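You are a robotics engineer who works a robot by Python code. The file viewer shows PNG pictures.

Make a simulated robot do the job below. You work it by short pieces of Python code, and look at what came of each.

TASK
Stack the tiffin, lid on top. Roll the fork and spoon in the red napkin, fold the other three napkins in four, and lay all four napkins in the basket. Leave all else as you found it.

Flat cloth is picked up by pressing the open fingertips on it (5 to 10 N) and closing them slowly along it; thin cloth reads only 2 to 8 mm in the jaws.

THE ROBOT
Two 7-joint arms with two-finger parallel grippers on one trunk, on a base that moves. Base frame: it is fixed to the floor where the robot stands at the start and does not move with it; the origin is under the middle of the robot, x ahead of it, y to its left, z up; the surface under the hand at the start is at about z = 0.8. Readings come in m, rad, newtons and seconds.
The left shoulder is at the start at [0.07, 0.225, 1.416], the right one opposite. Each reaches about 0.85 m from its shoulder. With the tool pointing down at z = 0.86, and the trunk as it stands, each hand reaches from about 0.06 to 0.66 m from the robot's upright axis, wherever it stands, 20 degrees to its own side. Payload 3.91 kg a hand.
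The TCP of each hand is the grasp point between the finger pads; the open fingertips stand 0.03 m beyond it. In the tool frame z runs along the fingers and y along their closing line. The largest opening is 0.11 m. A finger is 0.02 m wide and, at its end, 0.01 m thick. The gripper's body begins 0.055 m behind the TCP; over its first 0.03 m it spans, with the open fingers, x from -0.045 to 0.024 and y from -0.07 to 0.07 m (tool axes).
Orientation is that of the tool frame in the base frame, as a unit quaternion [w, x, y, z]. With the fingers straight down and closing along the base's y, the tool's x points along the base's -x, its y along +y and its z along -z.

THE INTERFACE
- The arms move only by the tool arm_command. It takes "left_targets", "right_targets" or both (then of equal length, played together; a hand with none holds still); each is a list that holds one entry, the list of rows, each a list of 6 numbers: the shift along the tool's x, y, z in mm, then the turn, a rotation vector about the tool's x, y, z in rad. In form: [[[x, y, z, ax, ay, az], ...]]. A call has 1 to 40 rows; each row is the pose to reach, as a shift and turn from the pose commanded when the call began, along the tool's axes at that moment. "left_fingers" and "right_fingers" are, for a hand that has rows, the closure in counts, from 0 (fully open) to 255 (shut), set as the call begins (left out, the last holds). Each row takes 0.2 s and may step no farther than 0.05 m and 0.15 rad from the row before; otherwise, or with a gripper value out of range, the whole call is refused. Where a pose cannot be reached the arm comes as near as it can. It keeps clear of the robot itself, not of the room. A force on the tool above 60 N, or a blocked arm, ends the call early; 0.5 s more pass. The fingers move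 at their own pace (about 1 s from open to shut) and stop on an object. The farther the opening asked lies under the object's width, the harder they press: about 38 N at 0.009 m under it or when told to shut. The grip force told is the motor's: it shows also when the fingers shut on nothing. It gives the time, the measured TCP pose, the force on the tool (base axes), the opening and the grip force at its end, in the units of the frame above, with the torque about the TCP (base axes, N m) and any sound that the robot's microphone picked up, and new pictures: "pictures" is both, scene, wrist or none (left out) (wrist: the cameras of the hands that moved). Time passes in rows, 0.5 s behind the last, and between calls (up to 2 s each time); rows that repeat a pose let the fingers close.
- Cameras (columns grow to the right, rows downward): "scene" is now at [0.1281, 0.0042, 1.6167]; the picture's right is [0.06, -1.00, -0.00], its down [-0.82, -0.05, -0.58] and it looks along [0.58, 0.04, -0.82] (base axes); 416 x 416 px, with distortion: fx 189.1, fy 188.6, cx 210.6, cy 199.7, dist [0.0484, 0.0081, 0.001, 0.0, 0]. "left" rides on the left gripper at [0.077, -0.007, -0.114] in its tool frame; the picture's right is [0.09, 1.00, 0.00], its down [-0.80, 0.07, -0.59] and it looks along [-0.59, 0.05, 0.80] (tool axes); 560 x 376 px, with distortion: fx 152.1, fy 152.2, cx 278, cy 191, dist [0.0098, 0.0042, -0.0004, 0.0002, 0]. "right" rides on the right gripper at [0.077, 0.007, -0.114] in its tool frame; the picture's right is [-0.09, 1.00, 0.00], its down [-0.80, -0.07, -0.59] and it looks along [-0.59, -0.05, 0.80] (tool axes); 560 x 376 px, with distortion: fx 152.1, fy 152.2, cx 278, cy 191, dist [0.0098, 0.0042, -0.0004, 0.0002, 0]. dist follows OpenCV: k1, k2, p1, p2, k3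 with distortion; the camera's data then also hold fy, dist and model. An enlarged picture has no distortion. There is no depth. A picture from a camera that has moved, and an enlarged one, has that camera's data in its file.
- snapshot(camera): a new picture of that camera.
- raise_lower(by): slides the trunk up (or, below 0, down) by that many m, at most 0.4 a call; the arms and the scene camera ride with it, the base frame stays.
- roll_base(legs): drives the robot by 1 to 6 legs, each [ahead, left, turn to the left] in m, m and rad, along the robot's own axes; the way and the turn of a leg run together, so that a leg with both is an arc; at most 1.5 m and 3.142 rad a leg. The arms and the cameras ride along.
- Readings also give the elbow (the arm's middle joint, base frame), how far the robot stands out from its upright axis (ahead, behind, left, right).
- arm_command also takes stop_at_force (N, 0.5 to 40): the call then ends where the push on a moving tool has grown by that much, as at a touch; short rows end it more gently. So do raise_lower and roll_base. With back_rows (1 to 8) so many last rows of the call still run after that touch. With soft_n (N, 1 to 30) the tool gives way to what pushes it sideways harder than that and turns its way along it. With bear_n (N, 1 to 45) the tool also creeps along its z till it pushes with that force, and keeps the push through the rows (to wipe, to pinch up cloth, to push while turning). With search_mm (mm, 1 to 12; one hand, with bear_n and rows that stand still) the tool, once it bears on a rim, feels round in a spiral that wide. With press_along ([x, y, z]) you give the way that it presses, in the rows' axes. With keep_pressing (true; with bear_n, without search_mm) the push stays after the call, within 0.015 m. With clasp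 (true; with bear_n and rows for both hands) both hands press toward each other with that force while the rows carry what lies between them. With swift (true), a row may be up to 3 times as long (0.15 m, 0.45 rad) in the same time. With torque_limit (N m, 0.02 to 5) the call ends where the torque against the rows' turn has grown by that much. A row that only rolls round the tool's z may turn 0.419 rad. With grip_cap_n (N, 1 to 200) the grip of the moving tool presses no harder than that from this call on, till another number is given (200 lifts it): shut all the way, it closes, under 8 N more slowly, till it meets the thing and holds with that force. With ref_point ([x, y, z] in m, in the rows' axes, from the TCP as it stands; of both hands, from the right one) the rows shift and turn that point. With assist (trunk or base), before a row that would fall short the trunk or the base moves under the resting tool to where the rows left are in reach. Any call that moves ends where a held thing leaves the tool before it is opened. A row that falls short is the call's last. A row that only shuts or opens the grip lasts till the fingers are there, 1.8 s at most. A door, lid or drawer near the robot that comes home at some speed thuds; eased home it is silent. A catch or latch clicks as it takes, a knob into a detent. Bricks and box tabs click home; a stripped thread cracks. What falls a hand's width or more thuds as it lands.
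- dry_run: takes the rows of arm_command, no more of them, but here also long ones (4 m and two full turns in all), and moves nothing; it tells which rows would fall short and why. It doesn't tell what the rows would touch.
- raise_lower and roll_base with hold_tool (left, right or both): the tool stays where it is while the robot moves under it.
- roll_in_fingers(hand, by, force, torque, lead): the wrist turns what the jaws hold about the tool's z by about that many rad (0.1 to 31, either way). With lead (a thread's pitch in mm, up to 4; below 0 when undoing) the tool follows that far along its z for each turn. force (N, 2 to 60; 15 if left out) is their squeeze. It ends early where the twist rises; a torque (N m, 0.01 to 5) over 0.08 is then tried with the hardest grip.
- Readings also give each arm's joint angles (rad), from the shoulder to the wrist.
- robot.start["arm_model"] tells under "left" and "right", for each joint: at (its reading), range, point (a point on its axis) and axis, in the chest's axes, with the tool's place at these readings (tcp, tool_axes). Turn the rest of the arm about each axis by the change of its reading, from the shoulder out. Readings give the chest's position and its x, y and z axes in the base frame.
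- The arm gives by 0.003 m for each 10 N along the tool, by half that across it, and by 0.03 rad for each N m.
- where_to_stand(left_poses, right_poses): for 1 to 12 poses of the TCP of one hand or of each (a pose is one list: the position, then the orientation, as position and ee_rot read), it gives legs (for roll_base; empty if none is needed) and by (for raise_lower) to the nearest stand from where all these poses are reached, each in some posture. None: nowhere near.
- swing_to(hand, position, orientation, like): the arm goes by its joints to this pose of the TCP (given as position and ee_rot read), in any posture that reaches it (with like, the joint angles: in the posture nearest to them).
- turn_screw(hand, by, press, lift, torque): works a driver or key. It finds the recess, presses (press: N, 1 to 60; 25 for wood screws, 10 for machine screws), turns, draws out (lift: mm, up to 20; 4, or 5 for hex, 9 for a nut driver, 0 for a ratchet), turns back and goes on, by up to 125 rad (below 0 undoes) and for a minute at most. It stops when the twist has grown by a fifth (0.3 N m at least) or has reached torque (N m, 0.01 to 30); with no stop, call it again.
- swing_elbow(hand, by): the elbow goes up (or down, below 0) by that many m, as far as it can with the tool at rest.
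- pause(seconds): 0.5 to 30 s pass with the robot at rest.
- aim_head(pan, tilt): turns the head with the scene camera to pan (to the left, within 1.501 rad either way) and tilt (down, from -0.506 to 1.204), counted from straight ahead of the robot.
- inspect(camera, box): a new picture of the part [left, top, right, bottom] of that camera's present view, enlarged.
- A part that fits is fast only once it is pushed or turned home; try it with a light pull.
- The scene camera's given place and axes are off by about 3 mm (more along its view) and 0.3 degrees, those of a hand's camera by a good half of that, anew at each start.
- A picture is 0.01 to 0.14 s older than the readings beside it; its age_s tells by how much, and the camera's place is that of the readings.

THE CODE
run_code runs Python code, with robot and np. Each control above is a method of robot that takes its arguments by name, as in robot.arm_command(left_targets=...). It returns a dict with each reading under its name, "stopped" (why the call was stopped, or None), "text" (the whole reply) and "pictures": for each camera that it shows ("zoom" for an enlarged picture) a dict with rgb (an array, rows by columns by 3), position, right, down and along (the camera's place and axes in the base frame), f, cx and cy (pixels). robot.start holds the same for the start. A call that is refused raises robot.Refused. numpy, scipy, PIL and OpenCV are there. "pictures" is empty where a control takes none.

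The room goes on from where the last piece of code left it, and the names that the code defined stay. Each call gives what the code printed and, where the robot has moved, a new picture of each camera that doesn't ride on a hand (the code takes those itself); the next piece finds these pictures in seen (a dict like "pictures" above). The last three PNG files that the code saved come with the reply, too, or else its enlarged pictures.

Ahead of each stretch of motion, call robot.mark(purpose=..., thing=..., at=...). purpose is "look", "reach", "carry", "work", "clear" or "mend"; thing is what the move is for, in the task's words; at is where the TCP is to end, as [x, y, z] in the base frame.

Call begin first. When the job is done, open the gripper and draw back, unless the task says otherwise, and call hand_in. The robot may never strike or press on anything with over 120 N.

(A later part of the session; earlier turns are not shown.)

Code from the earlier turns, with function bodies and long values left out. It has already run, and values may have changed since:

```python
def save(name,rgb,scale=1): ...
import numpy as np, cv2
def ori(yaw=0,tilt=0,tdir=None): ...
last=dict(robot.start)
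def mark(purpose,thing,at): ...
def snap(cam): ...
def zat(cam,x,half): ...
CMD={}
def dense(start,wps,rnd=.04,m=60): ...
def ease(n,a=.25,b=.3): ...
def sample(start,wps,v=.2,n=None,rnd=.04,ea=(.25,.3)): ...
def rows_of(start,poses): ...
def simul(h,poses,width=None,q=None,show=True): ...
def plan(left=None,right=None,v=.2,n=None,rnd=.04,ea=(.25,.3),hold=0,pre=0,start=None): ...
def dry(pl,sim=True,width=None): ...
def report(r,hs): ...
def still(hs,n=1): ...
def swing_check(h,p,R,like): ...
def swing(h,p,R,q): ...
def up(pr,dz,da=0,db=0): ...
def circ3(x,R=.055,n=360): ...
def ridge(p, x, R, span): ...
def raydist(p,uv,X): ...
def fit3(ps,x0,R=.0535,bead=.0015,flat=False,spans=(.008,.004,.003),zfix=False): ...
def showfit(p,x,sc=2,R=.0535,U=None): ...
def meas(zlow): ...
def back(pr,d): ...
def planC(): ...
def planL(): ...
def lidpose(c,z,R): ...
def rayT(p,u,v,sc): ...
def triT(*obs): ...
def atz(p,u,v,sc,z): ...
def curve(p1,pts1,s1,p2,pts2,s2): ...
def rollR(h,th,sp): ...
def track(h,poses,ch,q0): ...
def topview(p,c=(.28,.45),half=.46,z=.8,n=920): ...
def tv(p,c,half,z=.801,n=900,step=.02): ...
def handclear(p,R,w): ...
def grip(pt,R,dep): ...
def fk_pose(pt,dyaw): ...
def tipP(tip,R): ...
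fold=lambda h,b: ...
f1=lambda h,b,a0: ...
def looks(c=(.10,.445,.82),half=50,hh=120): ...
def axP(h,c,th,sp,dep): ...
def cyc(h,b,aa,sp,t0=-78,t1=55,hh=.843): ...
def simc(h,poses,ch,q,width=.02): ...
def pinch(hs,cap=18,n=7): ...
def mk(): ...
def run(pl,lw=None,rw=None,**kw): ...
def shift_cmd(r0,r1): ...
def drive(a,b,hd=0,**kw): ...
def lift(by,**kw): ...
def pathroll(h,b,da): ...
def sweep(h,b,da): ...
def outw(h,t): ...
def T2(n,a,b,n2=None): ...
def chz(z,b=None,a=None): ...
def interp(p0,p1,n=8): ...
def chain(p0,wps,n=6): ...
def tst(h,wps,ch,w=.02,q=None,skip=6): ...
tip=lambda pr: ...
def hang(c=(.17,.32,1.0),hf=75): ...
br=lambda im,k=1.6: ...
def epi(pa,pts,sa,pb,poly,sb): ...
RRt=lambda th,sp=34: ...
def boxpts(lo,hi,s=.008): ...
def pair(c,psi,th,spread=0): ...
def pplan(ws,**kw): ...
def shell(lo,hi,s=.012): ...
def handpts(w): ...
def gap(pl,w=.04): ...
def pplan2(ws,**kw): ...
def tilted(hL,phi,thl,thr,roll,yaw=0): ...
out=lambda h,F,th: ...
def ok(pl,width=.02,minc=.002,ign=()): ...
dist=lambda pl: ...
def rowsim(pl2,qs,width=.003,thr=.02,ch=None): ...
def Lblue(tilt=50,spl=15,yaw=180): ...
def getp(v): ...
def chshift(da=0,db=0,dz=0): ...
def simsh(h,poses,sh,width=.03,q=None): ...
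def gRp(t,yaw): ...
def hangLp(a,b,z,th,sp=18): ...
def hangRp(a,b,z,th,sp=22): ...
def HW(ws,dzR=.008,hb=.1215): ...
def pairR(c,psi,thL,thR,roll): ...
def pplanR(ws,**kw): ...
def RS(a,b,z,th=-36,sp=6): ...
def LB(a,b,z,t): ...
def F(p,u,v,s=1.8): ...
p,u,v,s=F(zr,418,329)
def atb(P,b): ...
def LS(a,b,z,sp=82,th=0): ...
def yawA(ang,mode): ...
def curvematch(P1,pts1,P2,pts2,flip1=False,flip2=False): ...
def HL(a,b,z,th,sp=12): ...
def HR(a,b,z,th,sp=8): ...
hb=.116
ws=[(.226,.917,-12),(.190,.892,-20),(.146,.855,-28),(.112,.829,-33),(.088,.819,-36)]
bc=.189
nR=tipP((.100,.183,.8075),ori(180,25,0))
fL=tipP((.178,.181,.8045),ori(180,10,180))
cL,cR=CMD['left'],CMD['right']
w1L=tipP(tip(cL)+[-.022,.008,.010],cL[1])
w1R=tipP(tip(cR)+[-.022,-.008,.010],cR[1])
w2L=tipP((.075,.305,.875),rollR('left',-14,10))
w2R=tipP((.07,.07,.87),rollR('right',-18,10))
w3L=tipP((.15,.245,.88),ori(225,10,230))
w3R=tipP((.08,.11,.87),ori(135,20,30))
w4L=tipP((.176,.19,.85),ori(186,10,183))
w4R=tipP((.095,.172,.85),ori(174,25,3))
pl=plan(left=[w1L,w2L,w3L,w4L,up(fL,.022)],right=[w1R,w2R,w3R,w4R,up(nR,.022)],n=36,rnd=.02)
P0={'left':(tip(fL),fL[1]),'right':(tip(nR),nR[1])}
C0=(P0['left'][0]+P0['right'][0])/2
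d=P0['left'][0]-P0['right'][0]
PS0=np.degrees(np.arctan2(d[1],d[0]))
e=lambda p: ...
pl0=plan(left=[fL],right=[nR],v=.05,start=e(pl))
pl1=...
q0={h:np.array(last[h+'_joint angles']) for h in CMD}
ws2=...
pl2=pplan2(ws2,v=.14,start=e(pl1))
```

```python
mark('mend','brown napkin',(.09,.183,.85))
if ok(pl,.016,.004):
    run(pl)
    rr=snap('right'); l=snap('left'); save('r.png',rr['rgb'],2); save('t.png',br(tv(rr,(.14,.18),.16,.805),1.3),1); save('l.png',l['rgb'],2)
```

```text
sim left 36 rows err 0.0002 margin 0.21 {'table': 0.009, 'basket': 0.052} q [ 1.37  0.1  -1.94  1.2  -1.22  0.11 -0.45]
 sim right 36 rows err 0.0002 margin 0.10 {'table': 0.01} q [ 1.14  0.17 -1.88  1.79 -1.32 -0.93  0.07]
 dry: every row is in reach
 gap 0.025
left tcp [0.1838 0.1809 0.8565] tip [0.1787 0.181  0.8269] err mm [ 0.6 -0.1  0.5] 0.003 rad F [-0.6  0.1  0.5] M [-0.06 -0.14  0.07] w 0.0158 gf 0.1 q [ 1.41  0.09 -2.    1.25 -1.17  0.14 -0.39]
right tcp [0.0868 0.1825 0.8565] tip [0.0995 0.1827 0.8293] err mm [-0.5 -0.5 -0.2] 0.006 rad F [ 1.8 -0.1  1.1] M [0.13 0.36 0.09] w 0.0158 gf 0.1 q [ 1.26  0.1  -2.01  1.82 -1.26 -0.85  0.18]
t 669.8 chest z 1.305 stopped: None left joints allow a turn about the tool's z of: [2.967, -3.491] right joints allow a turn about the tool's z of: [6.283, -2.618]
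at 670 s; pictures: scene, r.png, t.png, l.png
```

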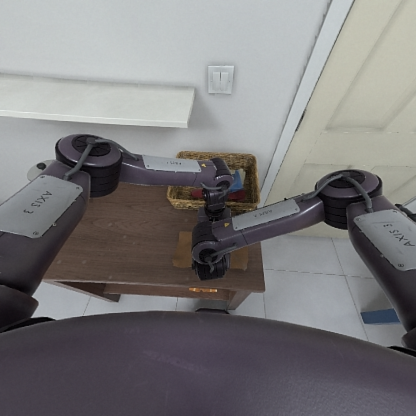

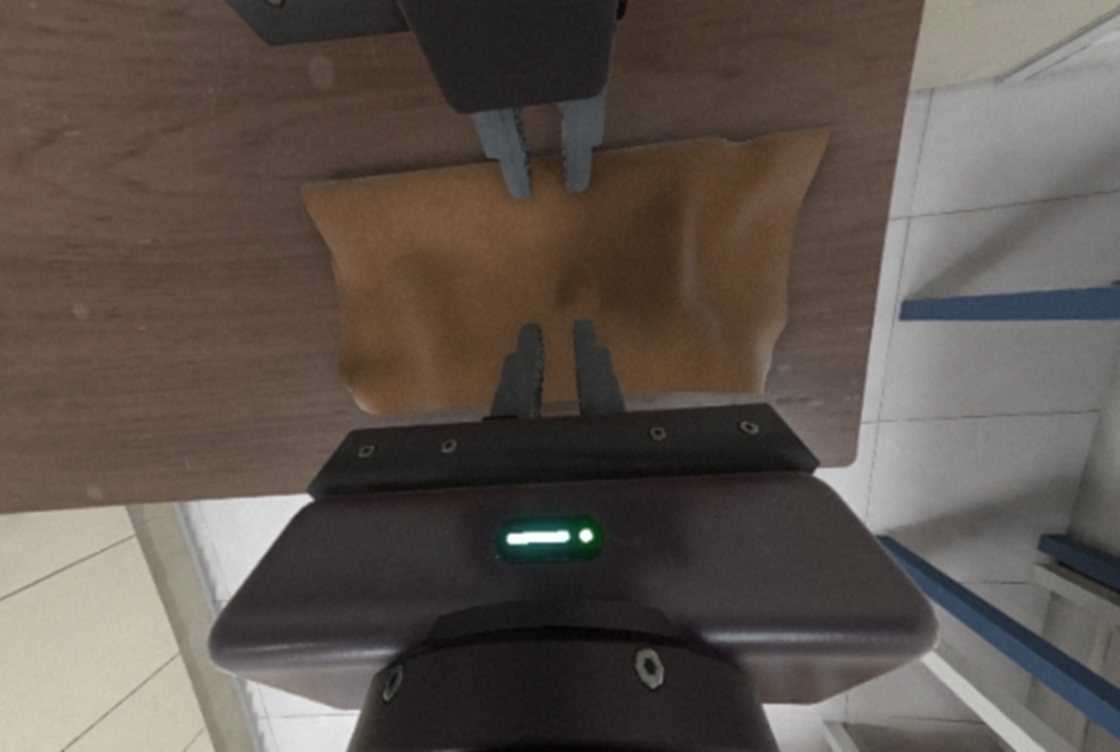

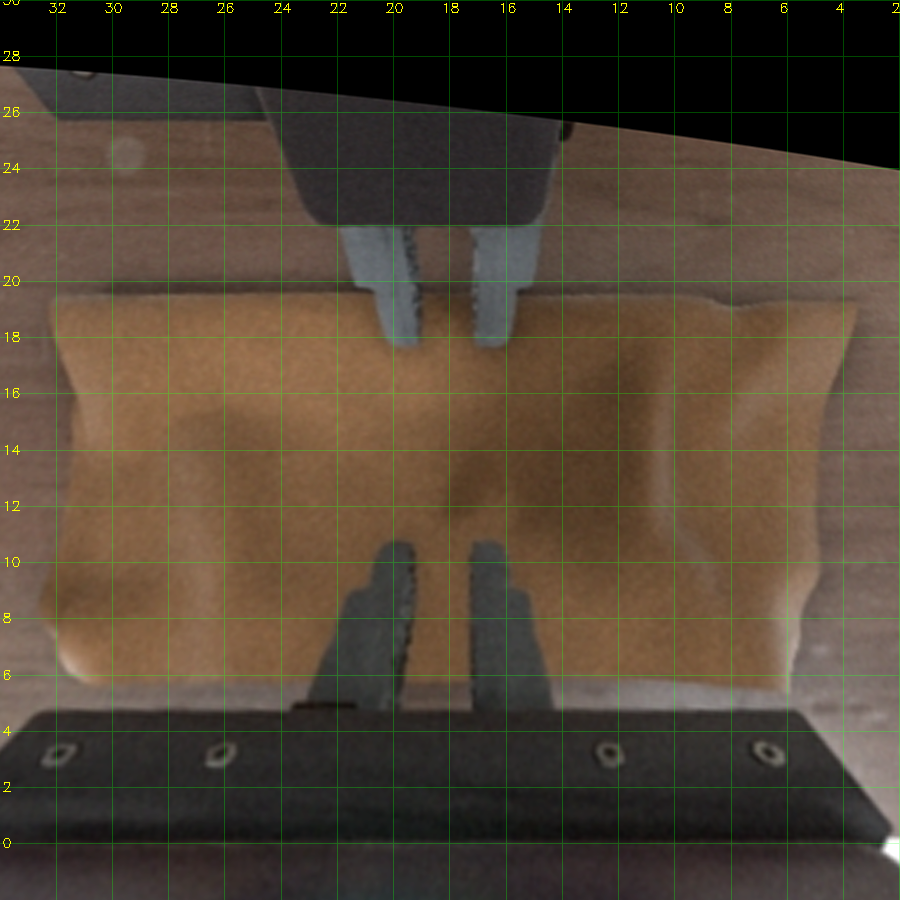

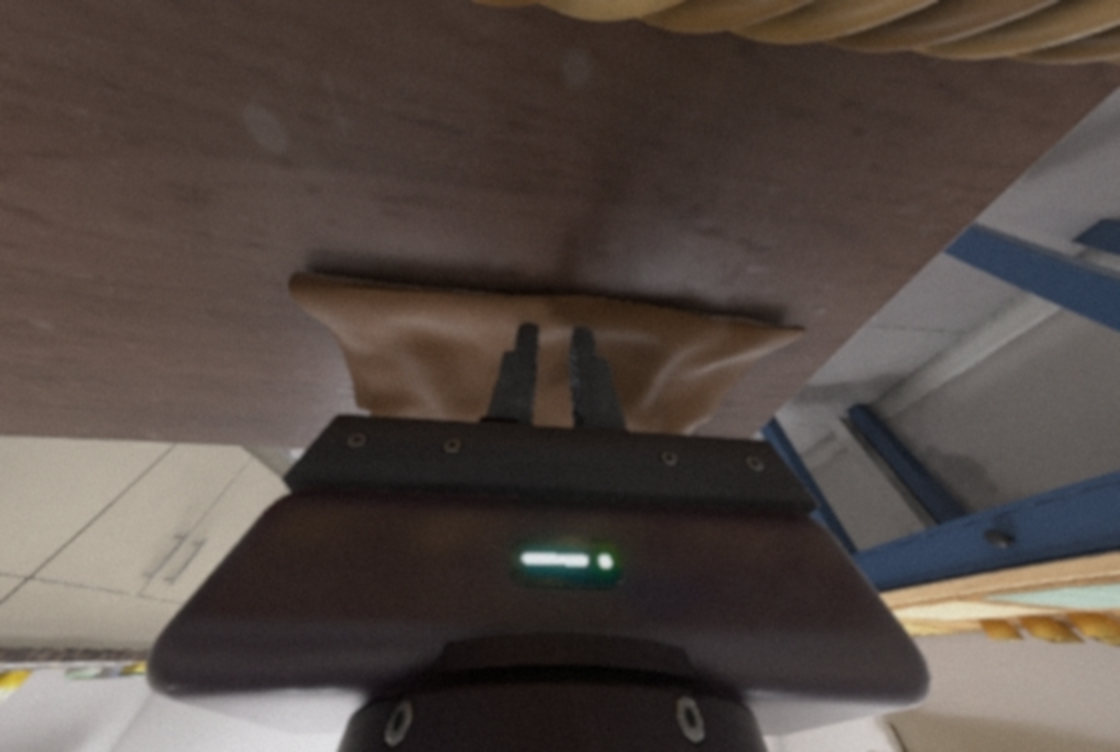

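```python
nR=tipP((.1005,.182,.8075),ori(181,25,1)); fL=tipP((.1765,.178,.8045),ori(181,11,181))
pl0=plan(left=[fL],right=[nR],n=4,pre=2)
if ok(pl0,.04,.001):
    run(pl0,lw=.04,rw=.04)
    pinch(['left','right'],cap=24)
    l=snap('left'); rr=snap('right'); save('l.png',l['rgb'],2); save('r.png',rr['rgb'],2)
```

```text
sim left 6 rows err 0.0001 margin 0.30 {'table': 0.003, 'basket': 0.029} q [ 1.36  0.05 -2.02  1.14 -1.14  0.17 -0.42]
 sim right 6 rows err 0.0002 margin 0.22 {'table': 0.004} q [ 1.24  0.1  -2.06  1.76 -1.15 -0.85  0.07]
 dry: every row is in reach
 gap 0.025
left tcp [0.1832 0.1779 0.8341] tip [0.1774 0.1778 0.8047] err mm [ 1.  -0.2  0.2] 0.002 rad F [1.7 0.9 1.9] M [-0.04  0.27  0.22] w 0.0398 gf 0.2 q [ 1.36  0.06 -2.02  1.16 -1.15  0.16 -0.42]
right tcp [0.0873 0.1813 0.835 ] tip [0.1001 0.1816 0.8079] err mm [-0.5 -0.5  0.3] 0.004 rad F [1.7 1.  1.1] M [-0.01  0.35  0.16] w 0.0398 gf 0.0 q [ 1.24  0.1  -2.06  1.77 -1.16 -0.87  0.09]
t 672.0 chest z 1.305 stopped: None left joints allow a turn about the tool's z of: [2.967, -3.665] right joints allow a turn about the tool's z of: [6.283, -2.269]
left tcp [0.1823 0.1777 0.8328] tip [0.1765 0.1776 0.8034] err mm [ 0.  -0.4 -1.1] 0.001 rad F [ 1.1  0.6 10. ] M [-0.07  0.23  0.31] w 0.0398 gf 0.0 q [ 1.36  0.05 -2.02  1.15 -1.14  0.16 -0.42]
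right tcp [0.0883 0.1814 0.833 ] tip [0.1011 0.1816 0.8059] err mm [ 0.5 -0.4 -1.7] 0.004 rad F [0.  0.3 4.9] M [0.05 0.26 0.05] w 0.0398 gf 0.1 q [ 1.24  0.1  -2.06  1.76 -1.15 -0.87  0.08]
t 673.0 chest z 1.3051 stopped: None left joints allow a turn about the tool's z of: [2.967, -3.665] right joints allow a turn about the tool's z of: [6.283, -2.269]
  (synced left )
  (synced right )
left tcp [0.1824 0.1774 0.8328] tip [0.1766 0.1772 0.8034] err mm [ 0.2 -0.3  0. ] 0.006 rad F [-0.3  1.1  7.2] M [-0.18  0.    0.16] w 0.0029 gf 22.7 q [ 1.36  0.05 -2.02  1.15 -1.15  0.16 -0.42]
right tcp [0.0897 0.1815 0.8329] tip [0.1024 0.1818 0.8057] err mm [ 1.3  0.1 -0.1] 0.003 rad F [-0.4 -0.   8. ] M [ 0.04  0.15 -0.08] w 0.003 gf 23.7 q [ 1.24  0.1  -2.06  1.76 -1.14 -0.86  0.07]
t 676.0 chest z 1.3049 stopped: None left joints allow a turn about the tool's z of: [2.967, -3.665] right joints allow a turn about the tool's z of: [6.283, -2.269]
  (synced left )
  (synced right )
at 676 s; pictures: scene, l.png, r.png
```

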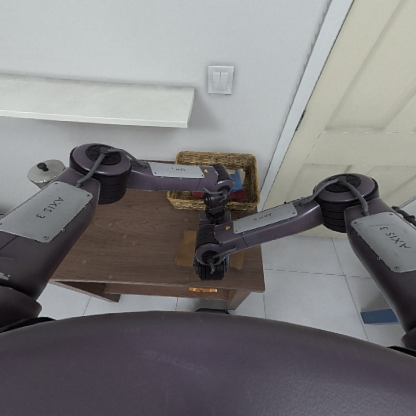

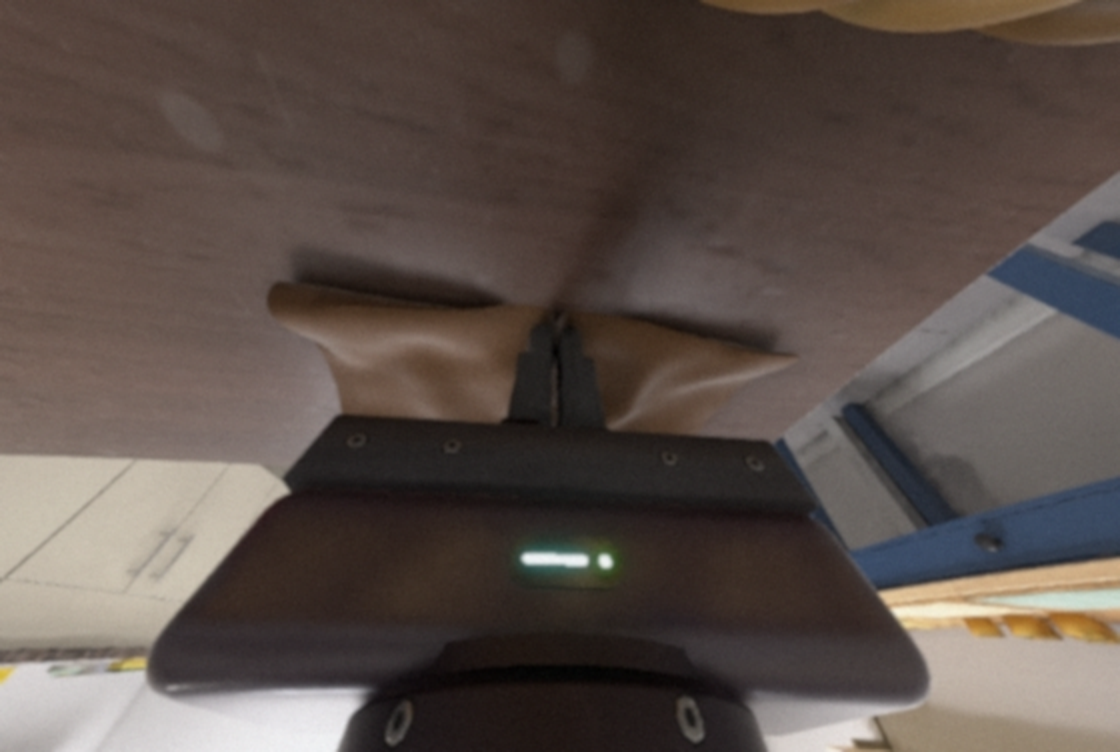

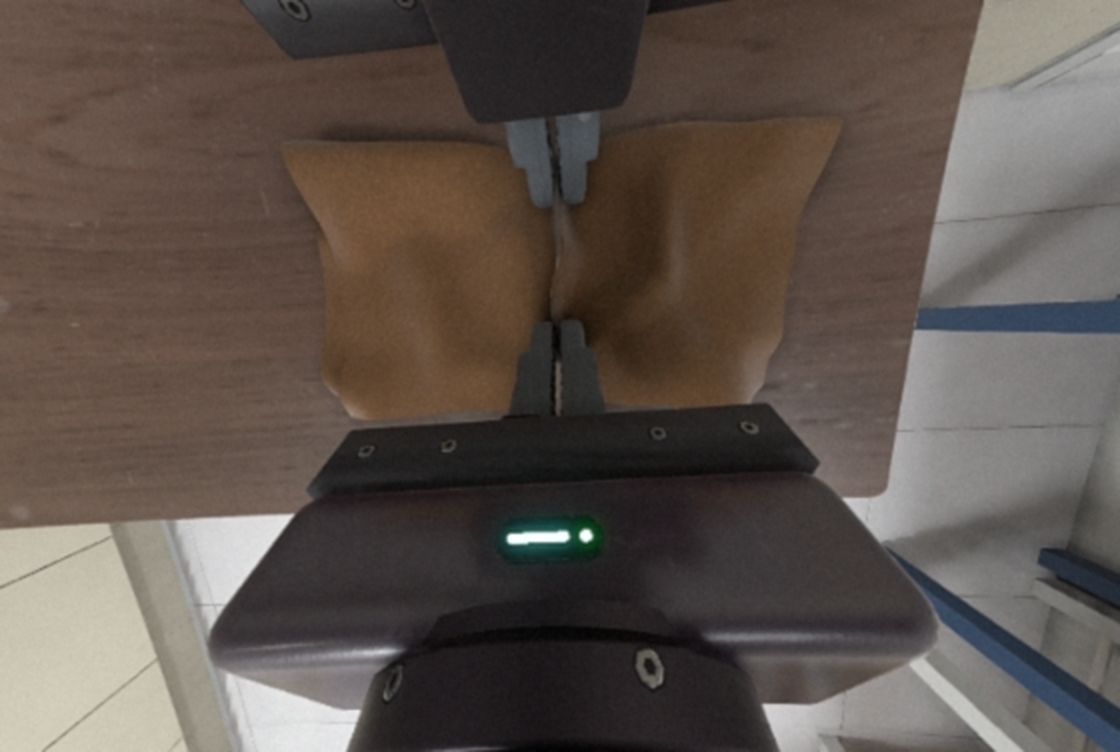

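```python
import inspect as _i
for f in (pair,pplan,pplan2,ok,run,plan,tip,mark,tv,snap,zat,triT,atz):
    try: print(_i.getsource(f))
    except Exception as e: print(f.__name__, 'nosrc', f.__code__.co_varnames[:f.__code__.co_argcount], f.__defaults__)
print({h:(np.round(tip(CMD[h]),4)) for h in CMD})
print(last['text'][:1500])
```

```text
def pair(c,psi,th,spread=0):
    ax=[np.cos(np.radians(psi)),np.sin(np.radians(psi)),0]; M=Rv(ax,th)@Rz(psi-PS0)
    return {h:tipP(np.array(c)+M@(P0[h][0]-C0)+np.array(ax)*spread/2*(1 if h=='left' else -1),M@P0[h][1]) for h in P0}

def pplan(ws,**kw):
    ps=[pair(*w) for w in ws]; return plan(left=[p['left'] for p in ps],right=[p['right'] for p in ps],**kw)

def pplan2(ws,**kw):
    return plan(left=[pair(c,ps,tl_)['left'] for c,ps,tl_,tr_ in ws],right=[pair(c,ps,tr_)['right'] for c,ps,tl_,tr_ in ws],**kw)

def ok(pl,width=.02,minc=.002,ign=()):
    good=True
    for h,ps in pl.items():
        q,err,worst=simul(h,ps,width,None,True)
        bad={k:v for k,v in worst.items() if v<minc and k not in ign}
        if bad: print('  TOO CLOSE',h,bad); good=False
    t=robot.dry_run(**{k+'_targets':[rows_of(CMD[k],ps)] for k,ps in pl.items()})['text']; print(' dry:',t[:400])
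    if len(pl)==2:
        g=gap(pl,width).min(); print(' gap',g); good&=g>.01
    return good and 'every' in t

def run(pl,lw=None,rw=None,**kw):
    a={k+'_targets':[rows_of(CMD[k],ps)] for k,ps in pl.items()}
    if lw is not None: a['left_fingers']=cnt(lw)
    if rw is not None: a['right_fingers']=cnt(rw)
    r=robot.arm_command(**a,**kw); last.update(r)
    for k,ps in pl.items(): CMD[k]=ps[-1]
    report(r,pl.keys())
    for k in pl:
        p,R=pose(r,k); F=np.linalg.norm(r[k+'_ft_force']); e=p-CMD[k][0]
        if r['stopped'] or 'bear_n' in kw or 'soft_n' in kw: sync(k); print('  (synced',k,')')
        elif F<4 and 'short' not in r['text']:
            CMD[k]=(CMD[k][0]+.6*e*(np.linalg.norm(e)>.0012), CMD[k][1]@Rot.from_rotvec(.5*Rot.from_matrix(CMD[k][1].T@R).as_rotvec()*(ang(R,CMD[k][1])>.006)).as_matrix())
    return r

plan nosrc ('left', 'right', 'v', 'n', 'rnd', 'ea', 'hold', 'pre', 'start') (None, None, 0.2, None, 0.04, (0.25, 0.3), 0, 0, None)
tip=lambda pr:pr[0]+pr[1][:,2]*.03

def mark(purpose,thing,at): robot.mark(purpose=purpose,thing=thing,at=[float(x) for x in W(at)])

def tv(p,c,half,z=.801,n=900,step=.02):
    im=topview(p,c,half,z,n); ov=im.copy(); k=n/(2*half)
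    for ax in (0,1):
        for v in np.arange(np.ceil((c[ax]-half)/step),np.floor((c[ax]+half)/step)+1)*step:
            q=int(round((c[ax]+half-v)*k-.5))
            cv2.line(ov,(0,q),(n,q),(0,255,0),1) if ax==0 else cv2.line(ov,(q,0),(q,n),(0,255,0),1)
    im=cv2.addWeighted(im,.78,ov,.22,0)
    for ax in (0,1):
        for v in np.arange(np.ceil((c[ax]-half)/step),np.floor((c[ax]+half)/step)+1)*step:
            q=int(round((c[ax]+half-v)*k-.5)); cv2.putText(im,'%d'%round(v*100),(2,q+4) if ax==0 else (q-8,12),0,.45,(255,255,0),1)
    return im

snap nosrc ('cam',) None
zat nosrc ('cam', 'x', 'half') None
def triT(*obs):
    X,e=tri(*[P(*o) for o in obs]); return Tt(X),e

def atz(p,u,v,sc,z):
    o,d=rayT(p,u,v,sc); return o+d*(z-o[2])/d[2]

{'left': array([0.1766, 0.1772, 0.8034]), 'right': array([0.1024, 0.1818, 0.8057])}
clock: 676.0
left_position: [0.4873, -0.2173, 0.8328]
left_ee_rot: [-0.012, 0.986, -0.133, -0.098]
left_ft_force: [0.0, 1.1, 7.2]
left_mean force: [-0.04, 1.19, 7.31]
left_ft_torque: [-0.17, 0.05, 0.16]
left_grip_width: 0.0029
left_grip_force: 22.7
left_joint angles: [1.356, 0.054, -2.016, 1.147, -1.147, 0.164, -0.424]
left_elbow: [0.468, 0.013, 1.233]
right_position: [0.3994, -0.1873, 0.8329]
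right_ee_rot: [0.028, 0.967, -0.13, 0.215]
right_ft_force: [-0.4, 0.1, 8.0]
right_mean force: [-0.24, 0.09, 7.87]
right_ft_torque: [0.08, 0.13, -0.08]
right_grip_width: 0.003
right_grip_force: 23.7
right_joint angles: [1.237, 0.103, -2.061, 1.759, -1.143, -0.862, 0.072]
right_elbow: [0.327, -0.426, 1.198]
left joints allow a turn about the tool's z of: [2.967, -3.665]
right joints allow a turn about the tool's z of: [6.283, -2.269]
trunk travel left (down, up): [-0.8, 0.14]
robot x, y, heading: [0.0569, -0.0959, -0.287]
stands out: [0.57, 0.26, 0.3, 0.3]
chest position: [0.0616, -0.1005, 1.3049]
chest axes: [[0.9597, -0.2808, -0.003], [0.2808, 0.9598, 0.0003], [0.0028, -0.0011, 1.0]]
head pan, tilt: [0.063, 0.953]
at 676 s; pictures: none, as the robot has not moved
```

```python
P0={h:(tip(CMD[h]),CMD[h][1]) for h in CMD}; C0=(P0['left'][0]+P0['right'][0])/2
d=P0['left'][0]-P0['right'][0]; PS0=np.degrees(np.arctan2(d[1],d[0])); print(C0,PS0)
pl=pplan([(C0+[0,0,.05],PS0,0),(C0+[0,0,.13],PS0+3,0),((.18,.215,1.02),45,0),((.24,.255,1.05),90,-5)],v=.14)
print(len(pl['left']), ok(pl,.004))
s=snap('scene'); save('s0',s['rgb'],2)
save('t0',tv(s,(.25,.2),.3))
```

```text
[0.1395 0.1795 0.8046] -3.4956439506380725
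 sim left 31 rows err 0.0002 margin 0.03 {'table': 0.01, 'shelf': 0.059, 'basket': 0.035} q [ 1.63  0.73 -1.55  1.76 -1.4   0.07  1.11]
 sim right 31 rows err 0.0002 margin 0.03 {'table': 0.01} q [ 1.74  0.41 -1.76  1.62 -1.01  0.25 -1.94]
 dry: every row is in reach
 gap 0.018
31 True
Traceback (most recent call last):
  File "code277", line 5, in <module>
    s=snap('scene'); save('s0',s['rgb'],2)
                     ~~~~^^^^^^^^^^^^^^^^^
  File "code2", line 6, in save
    im.save(name)
    ~~~~~~~^^^^^^
ValueError: unknown file extension:
at 676 s; pictures: scene
```

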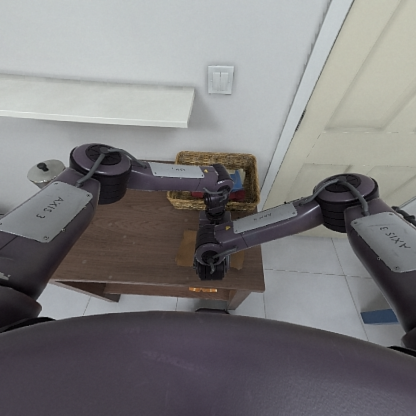

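```python
mark('work','brown napkin',(.24,.255,1.08))
r=run(pl)
pl_=snap('left'); pr_=snap('right'); s=snap('scene')
save('a.png',br(pl_['rgb'],1.3),2); save('b.png',br(pr_['rgb'],1.3),2)
z=zat('scene',(.24,.255,.97),.2); save('c.png',z['rgb'],1)
```

```text
left tcp [0.2351 0.2992 1.0757] tip [0.2382 0.2933 1.0464] err mm [-1.9  1.2 -2.4] 0.003 rad F [-0.6  0.1 -1. ] M [-0.23 -0.15  0.08] w 0.0027 gf 22.3 q [ 1.82  0.74 -1.79  1.83 -1.25  0.16  1.19]
right tcp [0.2385 0.2064 1.0762] tip [0.2398 0.2191 1.049 ] err mm [-0.   1.3 -2.1] 0.002 rad F [ 0.6 -3.1 -2.2] M [0.49 0.06 0.14] w 0.0027 gf 23.5 q [ 1.91  0.38 -1.97  1.69 -0.81  0.33 -1.82]
t 683.2 chest z 1.3048 stopped: None left joints allow a turn about the tool's z of: [4.363, -1.745] right joints allow a turn about the tool's z of: [5.061, -1.571]
at 683 s; pictures: scene, a.png, b.png, c.png
```

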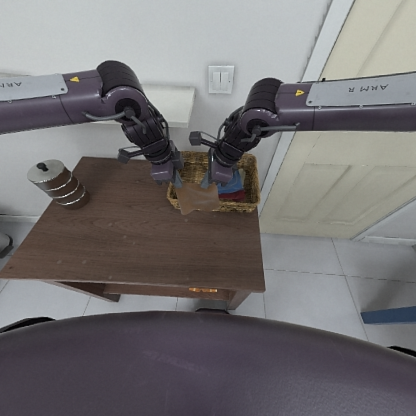

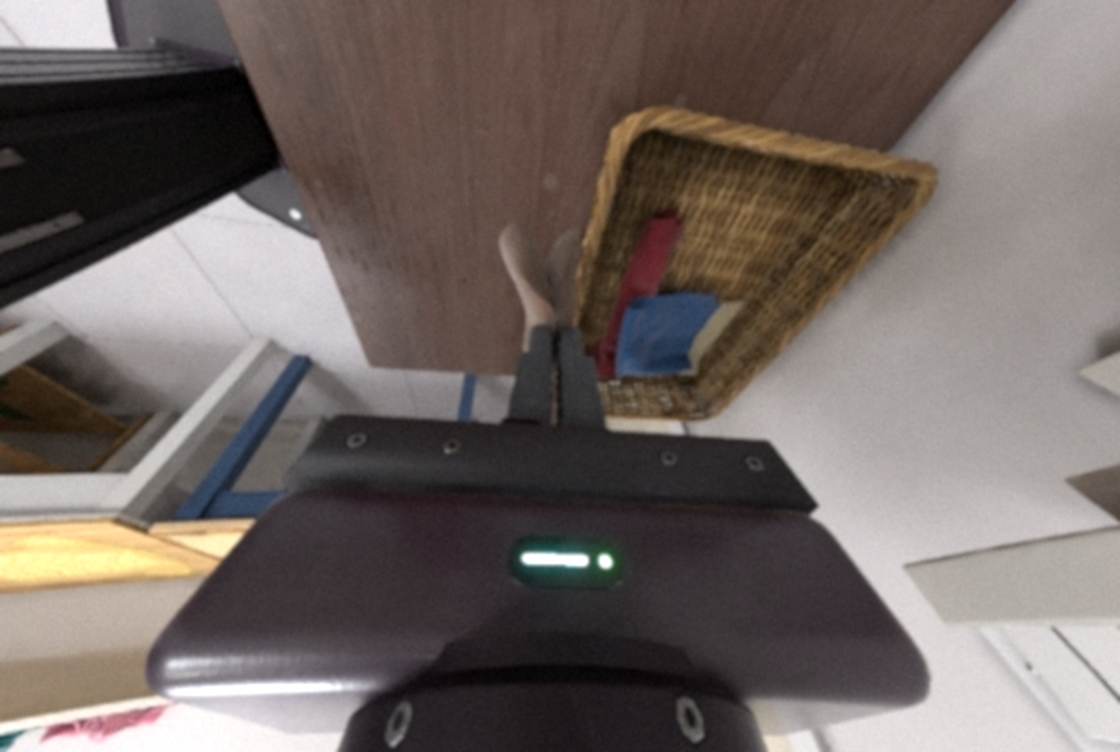

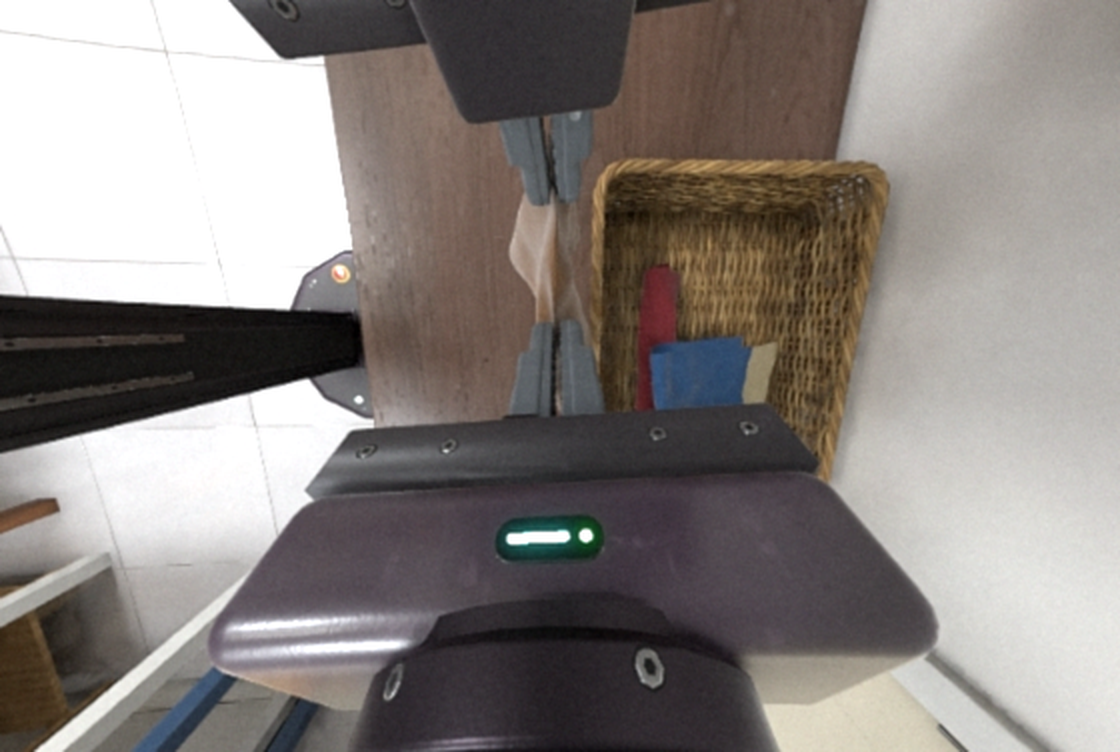

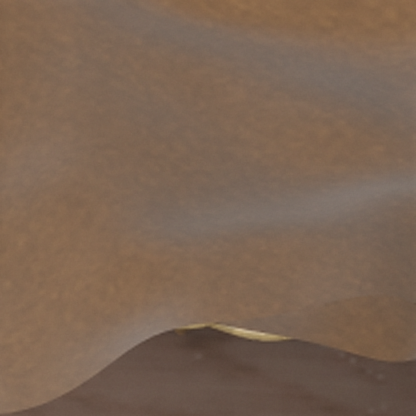

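```python
z=zat('scene',(.24,.255,.99),45); save('c.png',br(z['rgb'],1.4),2)
z1=zat('left',(.24,.29,.96),50); save('a.png',br(z1['rgb'],1.4),2)
z2=zat('right',(.24,.25,.99),55); save('b.png',br(z2['rgb'],1.3),2)
```

```text
at 683 s; pictures: c.png, a.png, b.png
```

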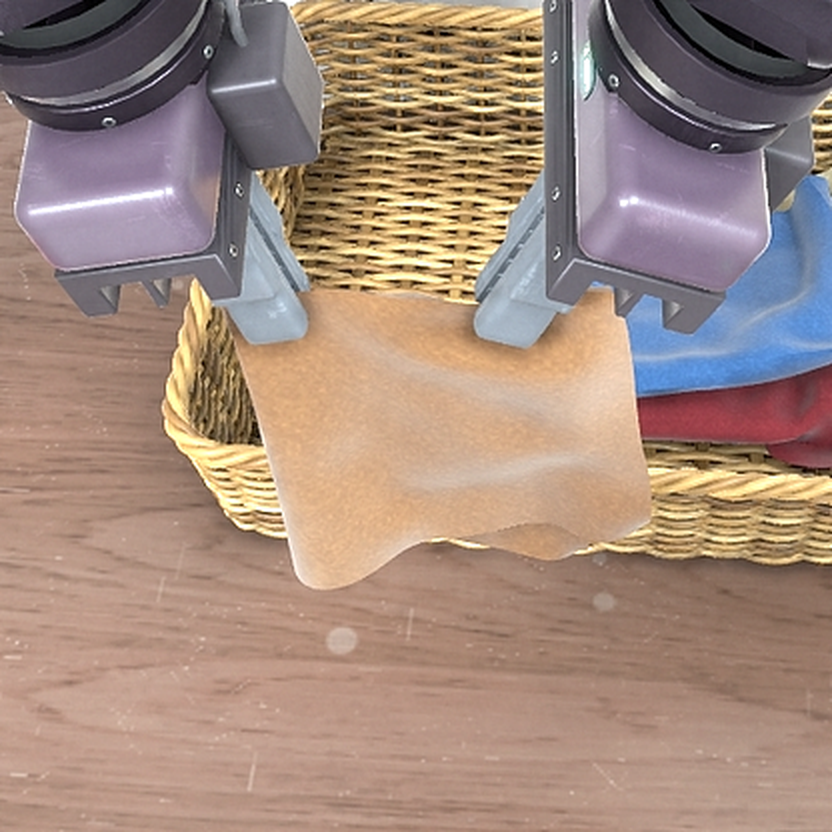

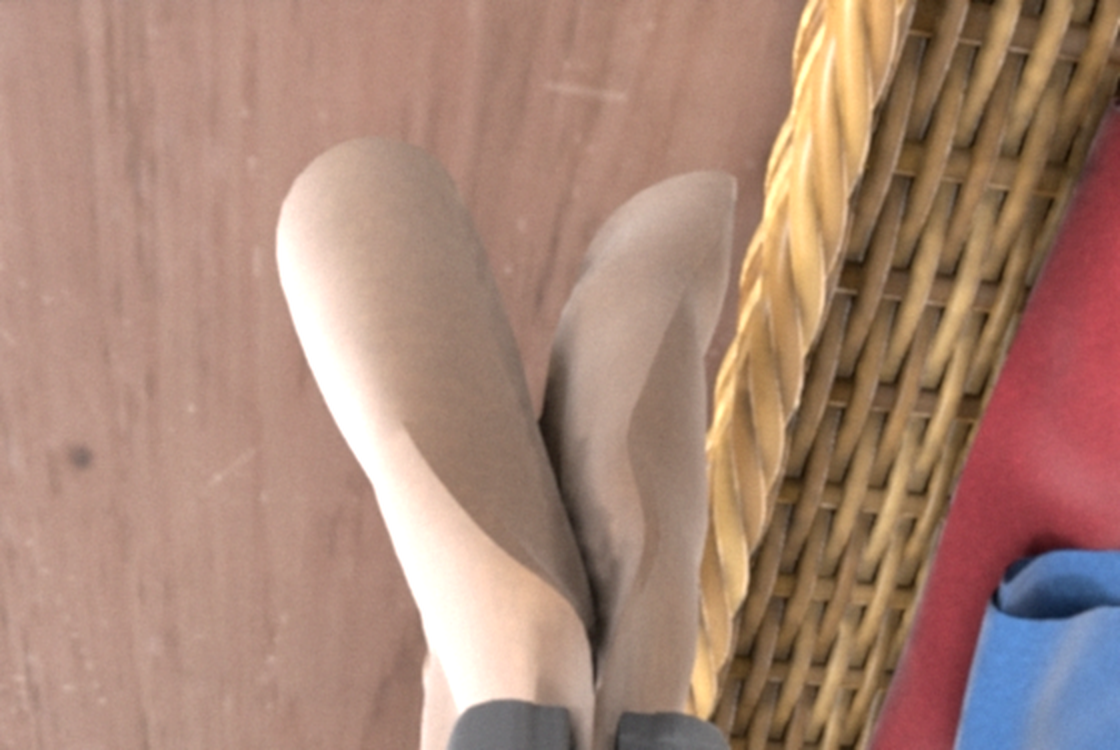

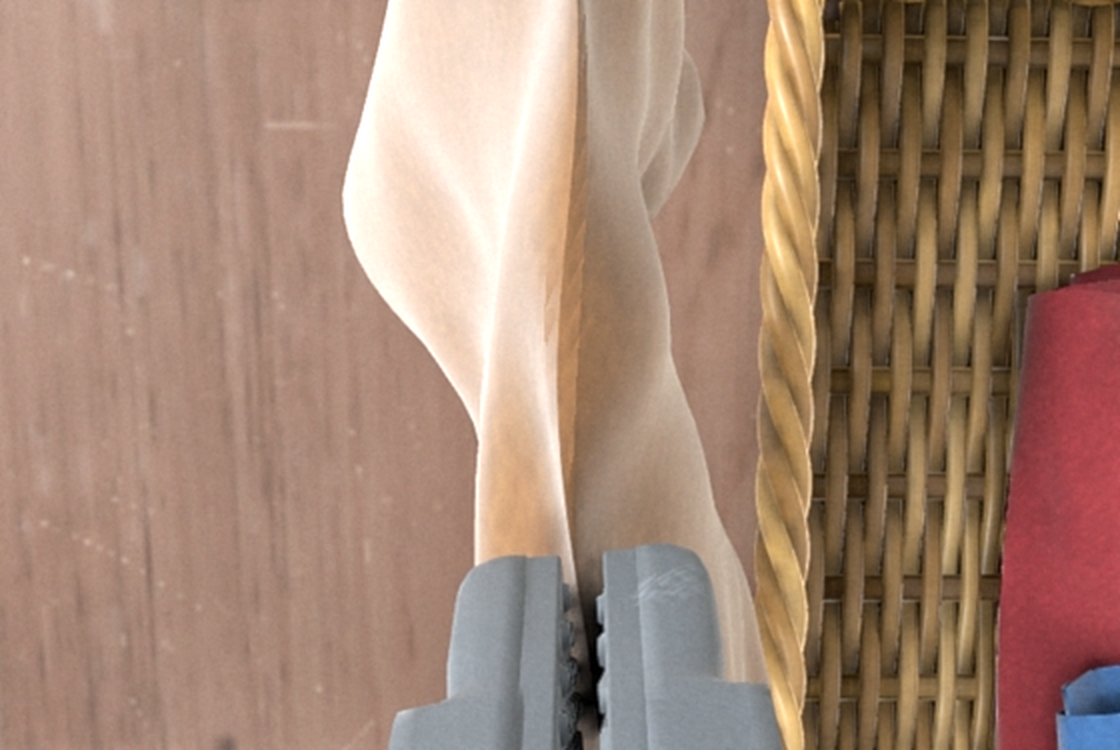

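```python
# hem: near-left lower corner
print('near-left', triT((z,310,585,2),(z1,360,140,2)))
for u,v in [(235,320),(625,310)]: print('top',atz(z,u,v,2,1.045))
for zz in (.92,.93,.94): print(zz,[np.round(atz(z,u,v,2,zz),3) for u,v in [(310,585),(550,558),(648,525)]], 'L',np.round(atz(z1,360,140,2,zz),3),np.round(atz(z1,730,175,2,zz),3))
for db in (0,.01,.02):
    print('db',db)
    ws=[((.31,.258+db/2,1.035),90,-38,-36),((.39,.26+db,.99),90,-58,-55),((.49,.262+db,.962),90,-65,-62),((.552,.262+db,.945),90,-65,-62),((.536,.262+db,.925),90,-58,-58),((.492,.262+db,.902),90,-48,-48),((.454,.262+db,.867),90,-37,-37),((.429,.262+db,.830),90,-28,-28)]
    pl=pplan2(ws,v=.12,n=40); print(ok(pl,.004))
```

```text
near-left (array([0.2135, 0.2959, 0.9093]), [0.0003, 0.0003])
top [0.2349 0.3082 1.045 ]
top [0.2477 0.178  1.045 ]
0.92 [array([0.207, 0.294, 0.92 ]), array([0.225, 0.203, 0.92 ]), array([0.243, 0.165, 0.92 ])] L [0.214 0.3   0.92 ] [0.265 0.302 0.92 ]
0.93 [array([0.201, 0.292, 0.93 ]), array([0.219, 0.202, 0.93 ]), array([0.236, 0.165, 0.93 ])] L [0.213 0.304 0.93 ] [0.263 0.306 0.93 ]
0.94 [array([0.195, 0.29 , 0.94 ]), array([0.213, 0.202, 0.94 ]), array([0.23 , 0.166, 0.94 ])] L [0.213 0.308 0.94 ] [0.261 0.31  0.94 ]
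db 0
 sim left 40 rows err 0.0002 margin 0.23 {'table': 0.022, 'shelf': 0.056, 'wall': 0.048, 'basket': 0.014} q [ 1.34  0.38 -2.    0.99 -0.5  -0.08  0.71]
 sim right 40 rows err 0.0002 margin 0.24 {'table': 0.023, 'wall': 0.047, 'basket': 0.015} q [ 1.32 -0.06 -2.26  0.64 -0.3   0.24 -2.24]
 dry: every row is in reach
 gap 0.025
True
db 0.01
 sim left 40 rows err 0.0002 margin 0.23 {'table': 0.022, 'shelf': 0.057, 'wall': 0.048, 'basket': 0.008} q [ 1.34  0.4  -2.    0.99 -0.5  -0.07  0.7 ]
 sim right 40 rows err 0.0002 margin 0.24 {'table': 0.023, 'wall': 0.047, 'basket': 0.015} q [ 1.31 -0.09 -2.27  0.6  -0.31  0.25 -2.23]
 dry: every row is in reach
 gap 0.025
True
db 0.02
 sim left 40 rows err 0.0002 margin 0.23 {'table': 0.022, 'shelf': 0.058, 'wall': 0.048, 'basket': -0.001} q [ 1.34  0.42 -2.    1.   -0.49 -0.06  0.69]
  TOO CLOSE left {'basket': -0.0008541967901700698}
 sim right 40 rows err 0.0002 margin 0.22 {'table': 0.023, 'wall': 0.047, 'basket': 0.015} q [ 1.3  -0.12 -2.27  0.55 -0.31  0.26 -2.23]
 dry: every row is in reach
 gap 0.025
False
at 683 s; pictures: scene
```

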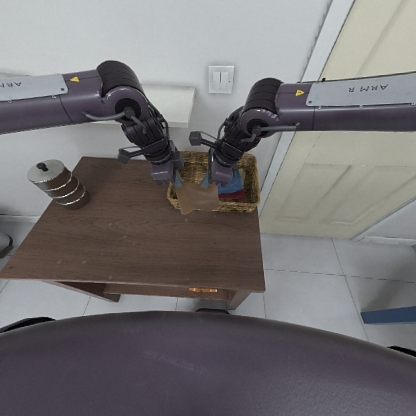

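```python
def line(a,psi=98,a0=.425,b0=.274): return b0+(a-a0)*np.tan(np.radians(psi-90))
for psi,b0 in ((98,.274),(96,.274)):
    print(psi,b0)
    L=lambda a:line(a,psi,.425,b0)
    w1=[((.31,.266,1.045),92,-38,-36),((.39,.276,1.005),psi-3,-58,-55),((.49,L(.49),.972),psi,-65,-62),((.548,L(.548),.955),psi,-65,-62)]
    w2=[((.532,L(.532),.927),psi,-58,-58),((.488,L(.488),.903),psi,-48,-48),((.45,L(.45),.868),psi,-37,-37),((.423,L(.423),.832),psi,-28,-28)]
    pl=pplan2(w1+w2,v=.12,n=40); print(ok(pl,.004))
    print(ok(pplan2(w1,v=.14),.004))
```

```text
98 0.274
 sim left 40 rows err 0.0002 margin 0.23 {'table': 0.024, 'shelf': 0.059, 'wall': 0.058, 'basket': 0.008} q [ 1.32  0.43 -1.95  1.08 -0.55 -0.21  0.82]
 sim right 40 rows err 0.0148 margin 0.03 {'table': 0.024, 'wall': 0.046, 'basket': 0.016} q [ 1.16 -0.27 -1.76  0.06 -0.63  0.36 -2.97]
 dry: right hand would fall short: row 26 (row 26: the arm is stretched; short by 0.005 m and 0.017 rad; another posture of the arm reaches the last pose; with assist the robot looks for a place from which the rows are in reach)
 gap 0.025
False
 sim left 22 rows err 0.0002 margin 0.23 {'shelf': 0.059, 'wall': 0.052, 'basket': 0.043} q [ 1.38  0.4  -2.09  1.01  0.04 -0.49  0.59]
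 sim right 22 rows err 0.0230 margin 0.17 {'wall': 0.042, 'basket': 0.053} q [ 1.22 -0.19 -2.05  0.21  0.    0.2  -2.75]
 dry: right hand would fall short: row 22 (row 22: joint 4 at its end (1 is at the shoulder); short by 0.005 m and 0.0 rad; the last pose is in reach with the trunk moved by -0.05 m; with assist the robot looks for a place from which the rows are in reach)
 gap 0.025
False
96 0.274
 sim left 40 rows err 0.0002 margin 0.23 {'table': 0.024, 'shelf': 0.058, 'wall': 0.057, 'basket': 0.01} q [ 1.33  0.43 -1.95  1.07 -0.54 -0.19  0.78]
 sim right 40 rows err 0.0002 margin 0.21 {'table': 0.025, 'wall': 0.047, 'basket': 0.017} q [ 1.31 -0.1  -2.29  0.55 -0.27  0.35 -2.3 ]
 dry: every row is in reach
 gap 0.025
True
 sim left 22 rows err 0.0002 margin 0.23 {'shelf': 0.058, 'wall': 0.05, 'basket': 0.043} q [ 1.37  0.41 -2.08  1.    0.06 -0.45  0.56]
 sim right 22 rows err 0.0002 margin 0.15 {'wall': 0.04, 'basket': 0.051} q [ 1.23 -0.22 -2.3   0.18  0.07  0.18 -2.48]
 dry: every row is in reach
 gap 0.025
True
at 683 s; pictures: scene
```

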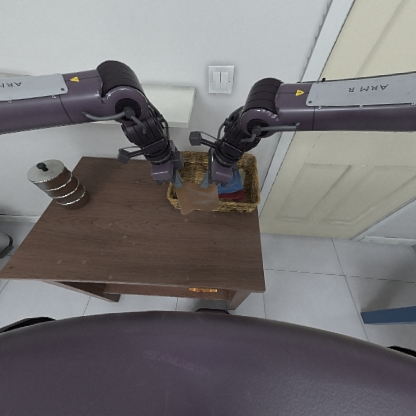

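```python
psi=96
w1=[((.31,.266,1.045),92,-38,-36),((.39,.277,1.005),94,-58,-55),((.49,.285,.972),psi,-65,-62),((.541,.288,.955),psi,-65,-63)]
pl=pplan2(w1,v=.13)
if ok(pl,.004):
    mark('carry','brown napkin',(.52,.288,.965))
    r=run(pl)
    z=zat('scene',(.52,.27,.88),45); save('c.png',br(z['rgb'],1.4),2)
    z1=zat('left',(.55,.30,.86),70); save('a.png',br(z1['rgb'],1.4),2)
    z2=zat('right',(.55,.24,.87),90); save('b.png',br(z2['rgb'],1.3),2)
```

```text
sim left 24 rows err 0.0002 margin 0.23 {'shelf': 0.058, 'wall': 0.057, 'basket': 0.043} q [ 1.38  0.43 -2.1   1.04  0.07 -0.48  0.56]
 sim right 24 rows err 0.0002 margin 0.26 {'wall': 0.047, 'basket': 0.052} q [ 1.3  -0.13 -2.3   0.4   0.09  0.06 -2.48]
 dry: every row is in reach
 gap 0.025
left tcp [0.5099 0.3289 0.966 ] tip [0.5372 0.3259 0.9541] err mm [-1.   0.8 -0.5] 0.004 rad F [-3.  -1.8  0.7] M [ 0.01 -0.05  0.21] w 0.0027 gf 22.6 q [ 1.39  0.45 -2.1   1.09  0.07 -0.5   0.56]
right tcp [0.5236 0.2383 0.9664] tip [0.5458 0.2534 0.953 ] err mm [ 2.   2.5 -2.4] 0.007 rad F [ 2.6 -0.8  1.1] M [-0.06  0.44  0.2 ] w 0.0027 gf 23.4 q [ 1.32 -0.12 -2.29  0.45  0.08  0.03 -2.5 ]
t 688.7 chest z 1.304 stopped: None left joints allow a turn about the tool's z of: [4.014, -4.712] right joints allow a turn about the tool's z of: [4.887, -0.698]
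at 689 s; pictures: scene, c.png, a.png, b.png
```

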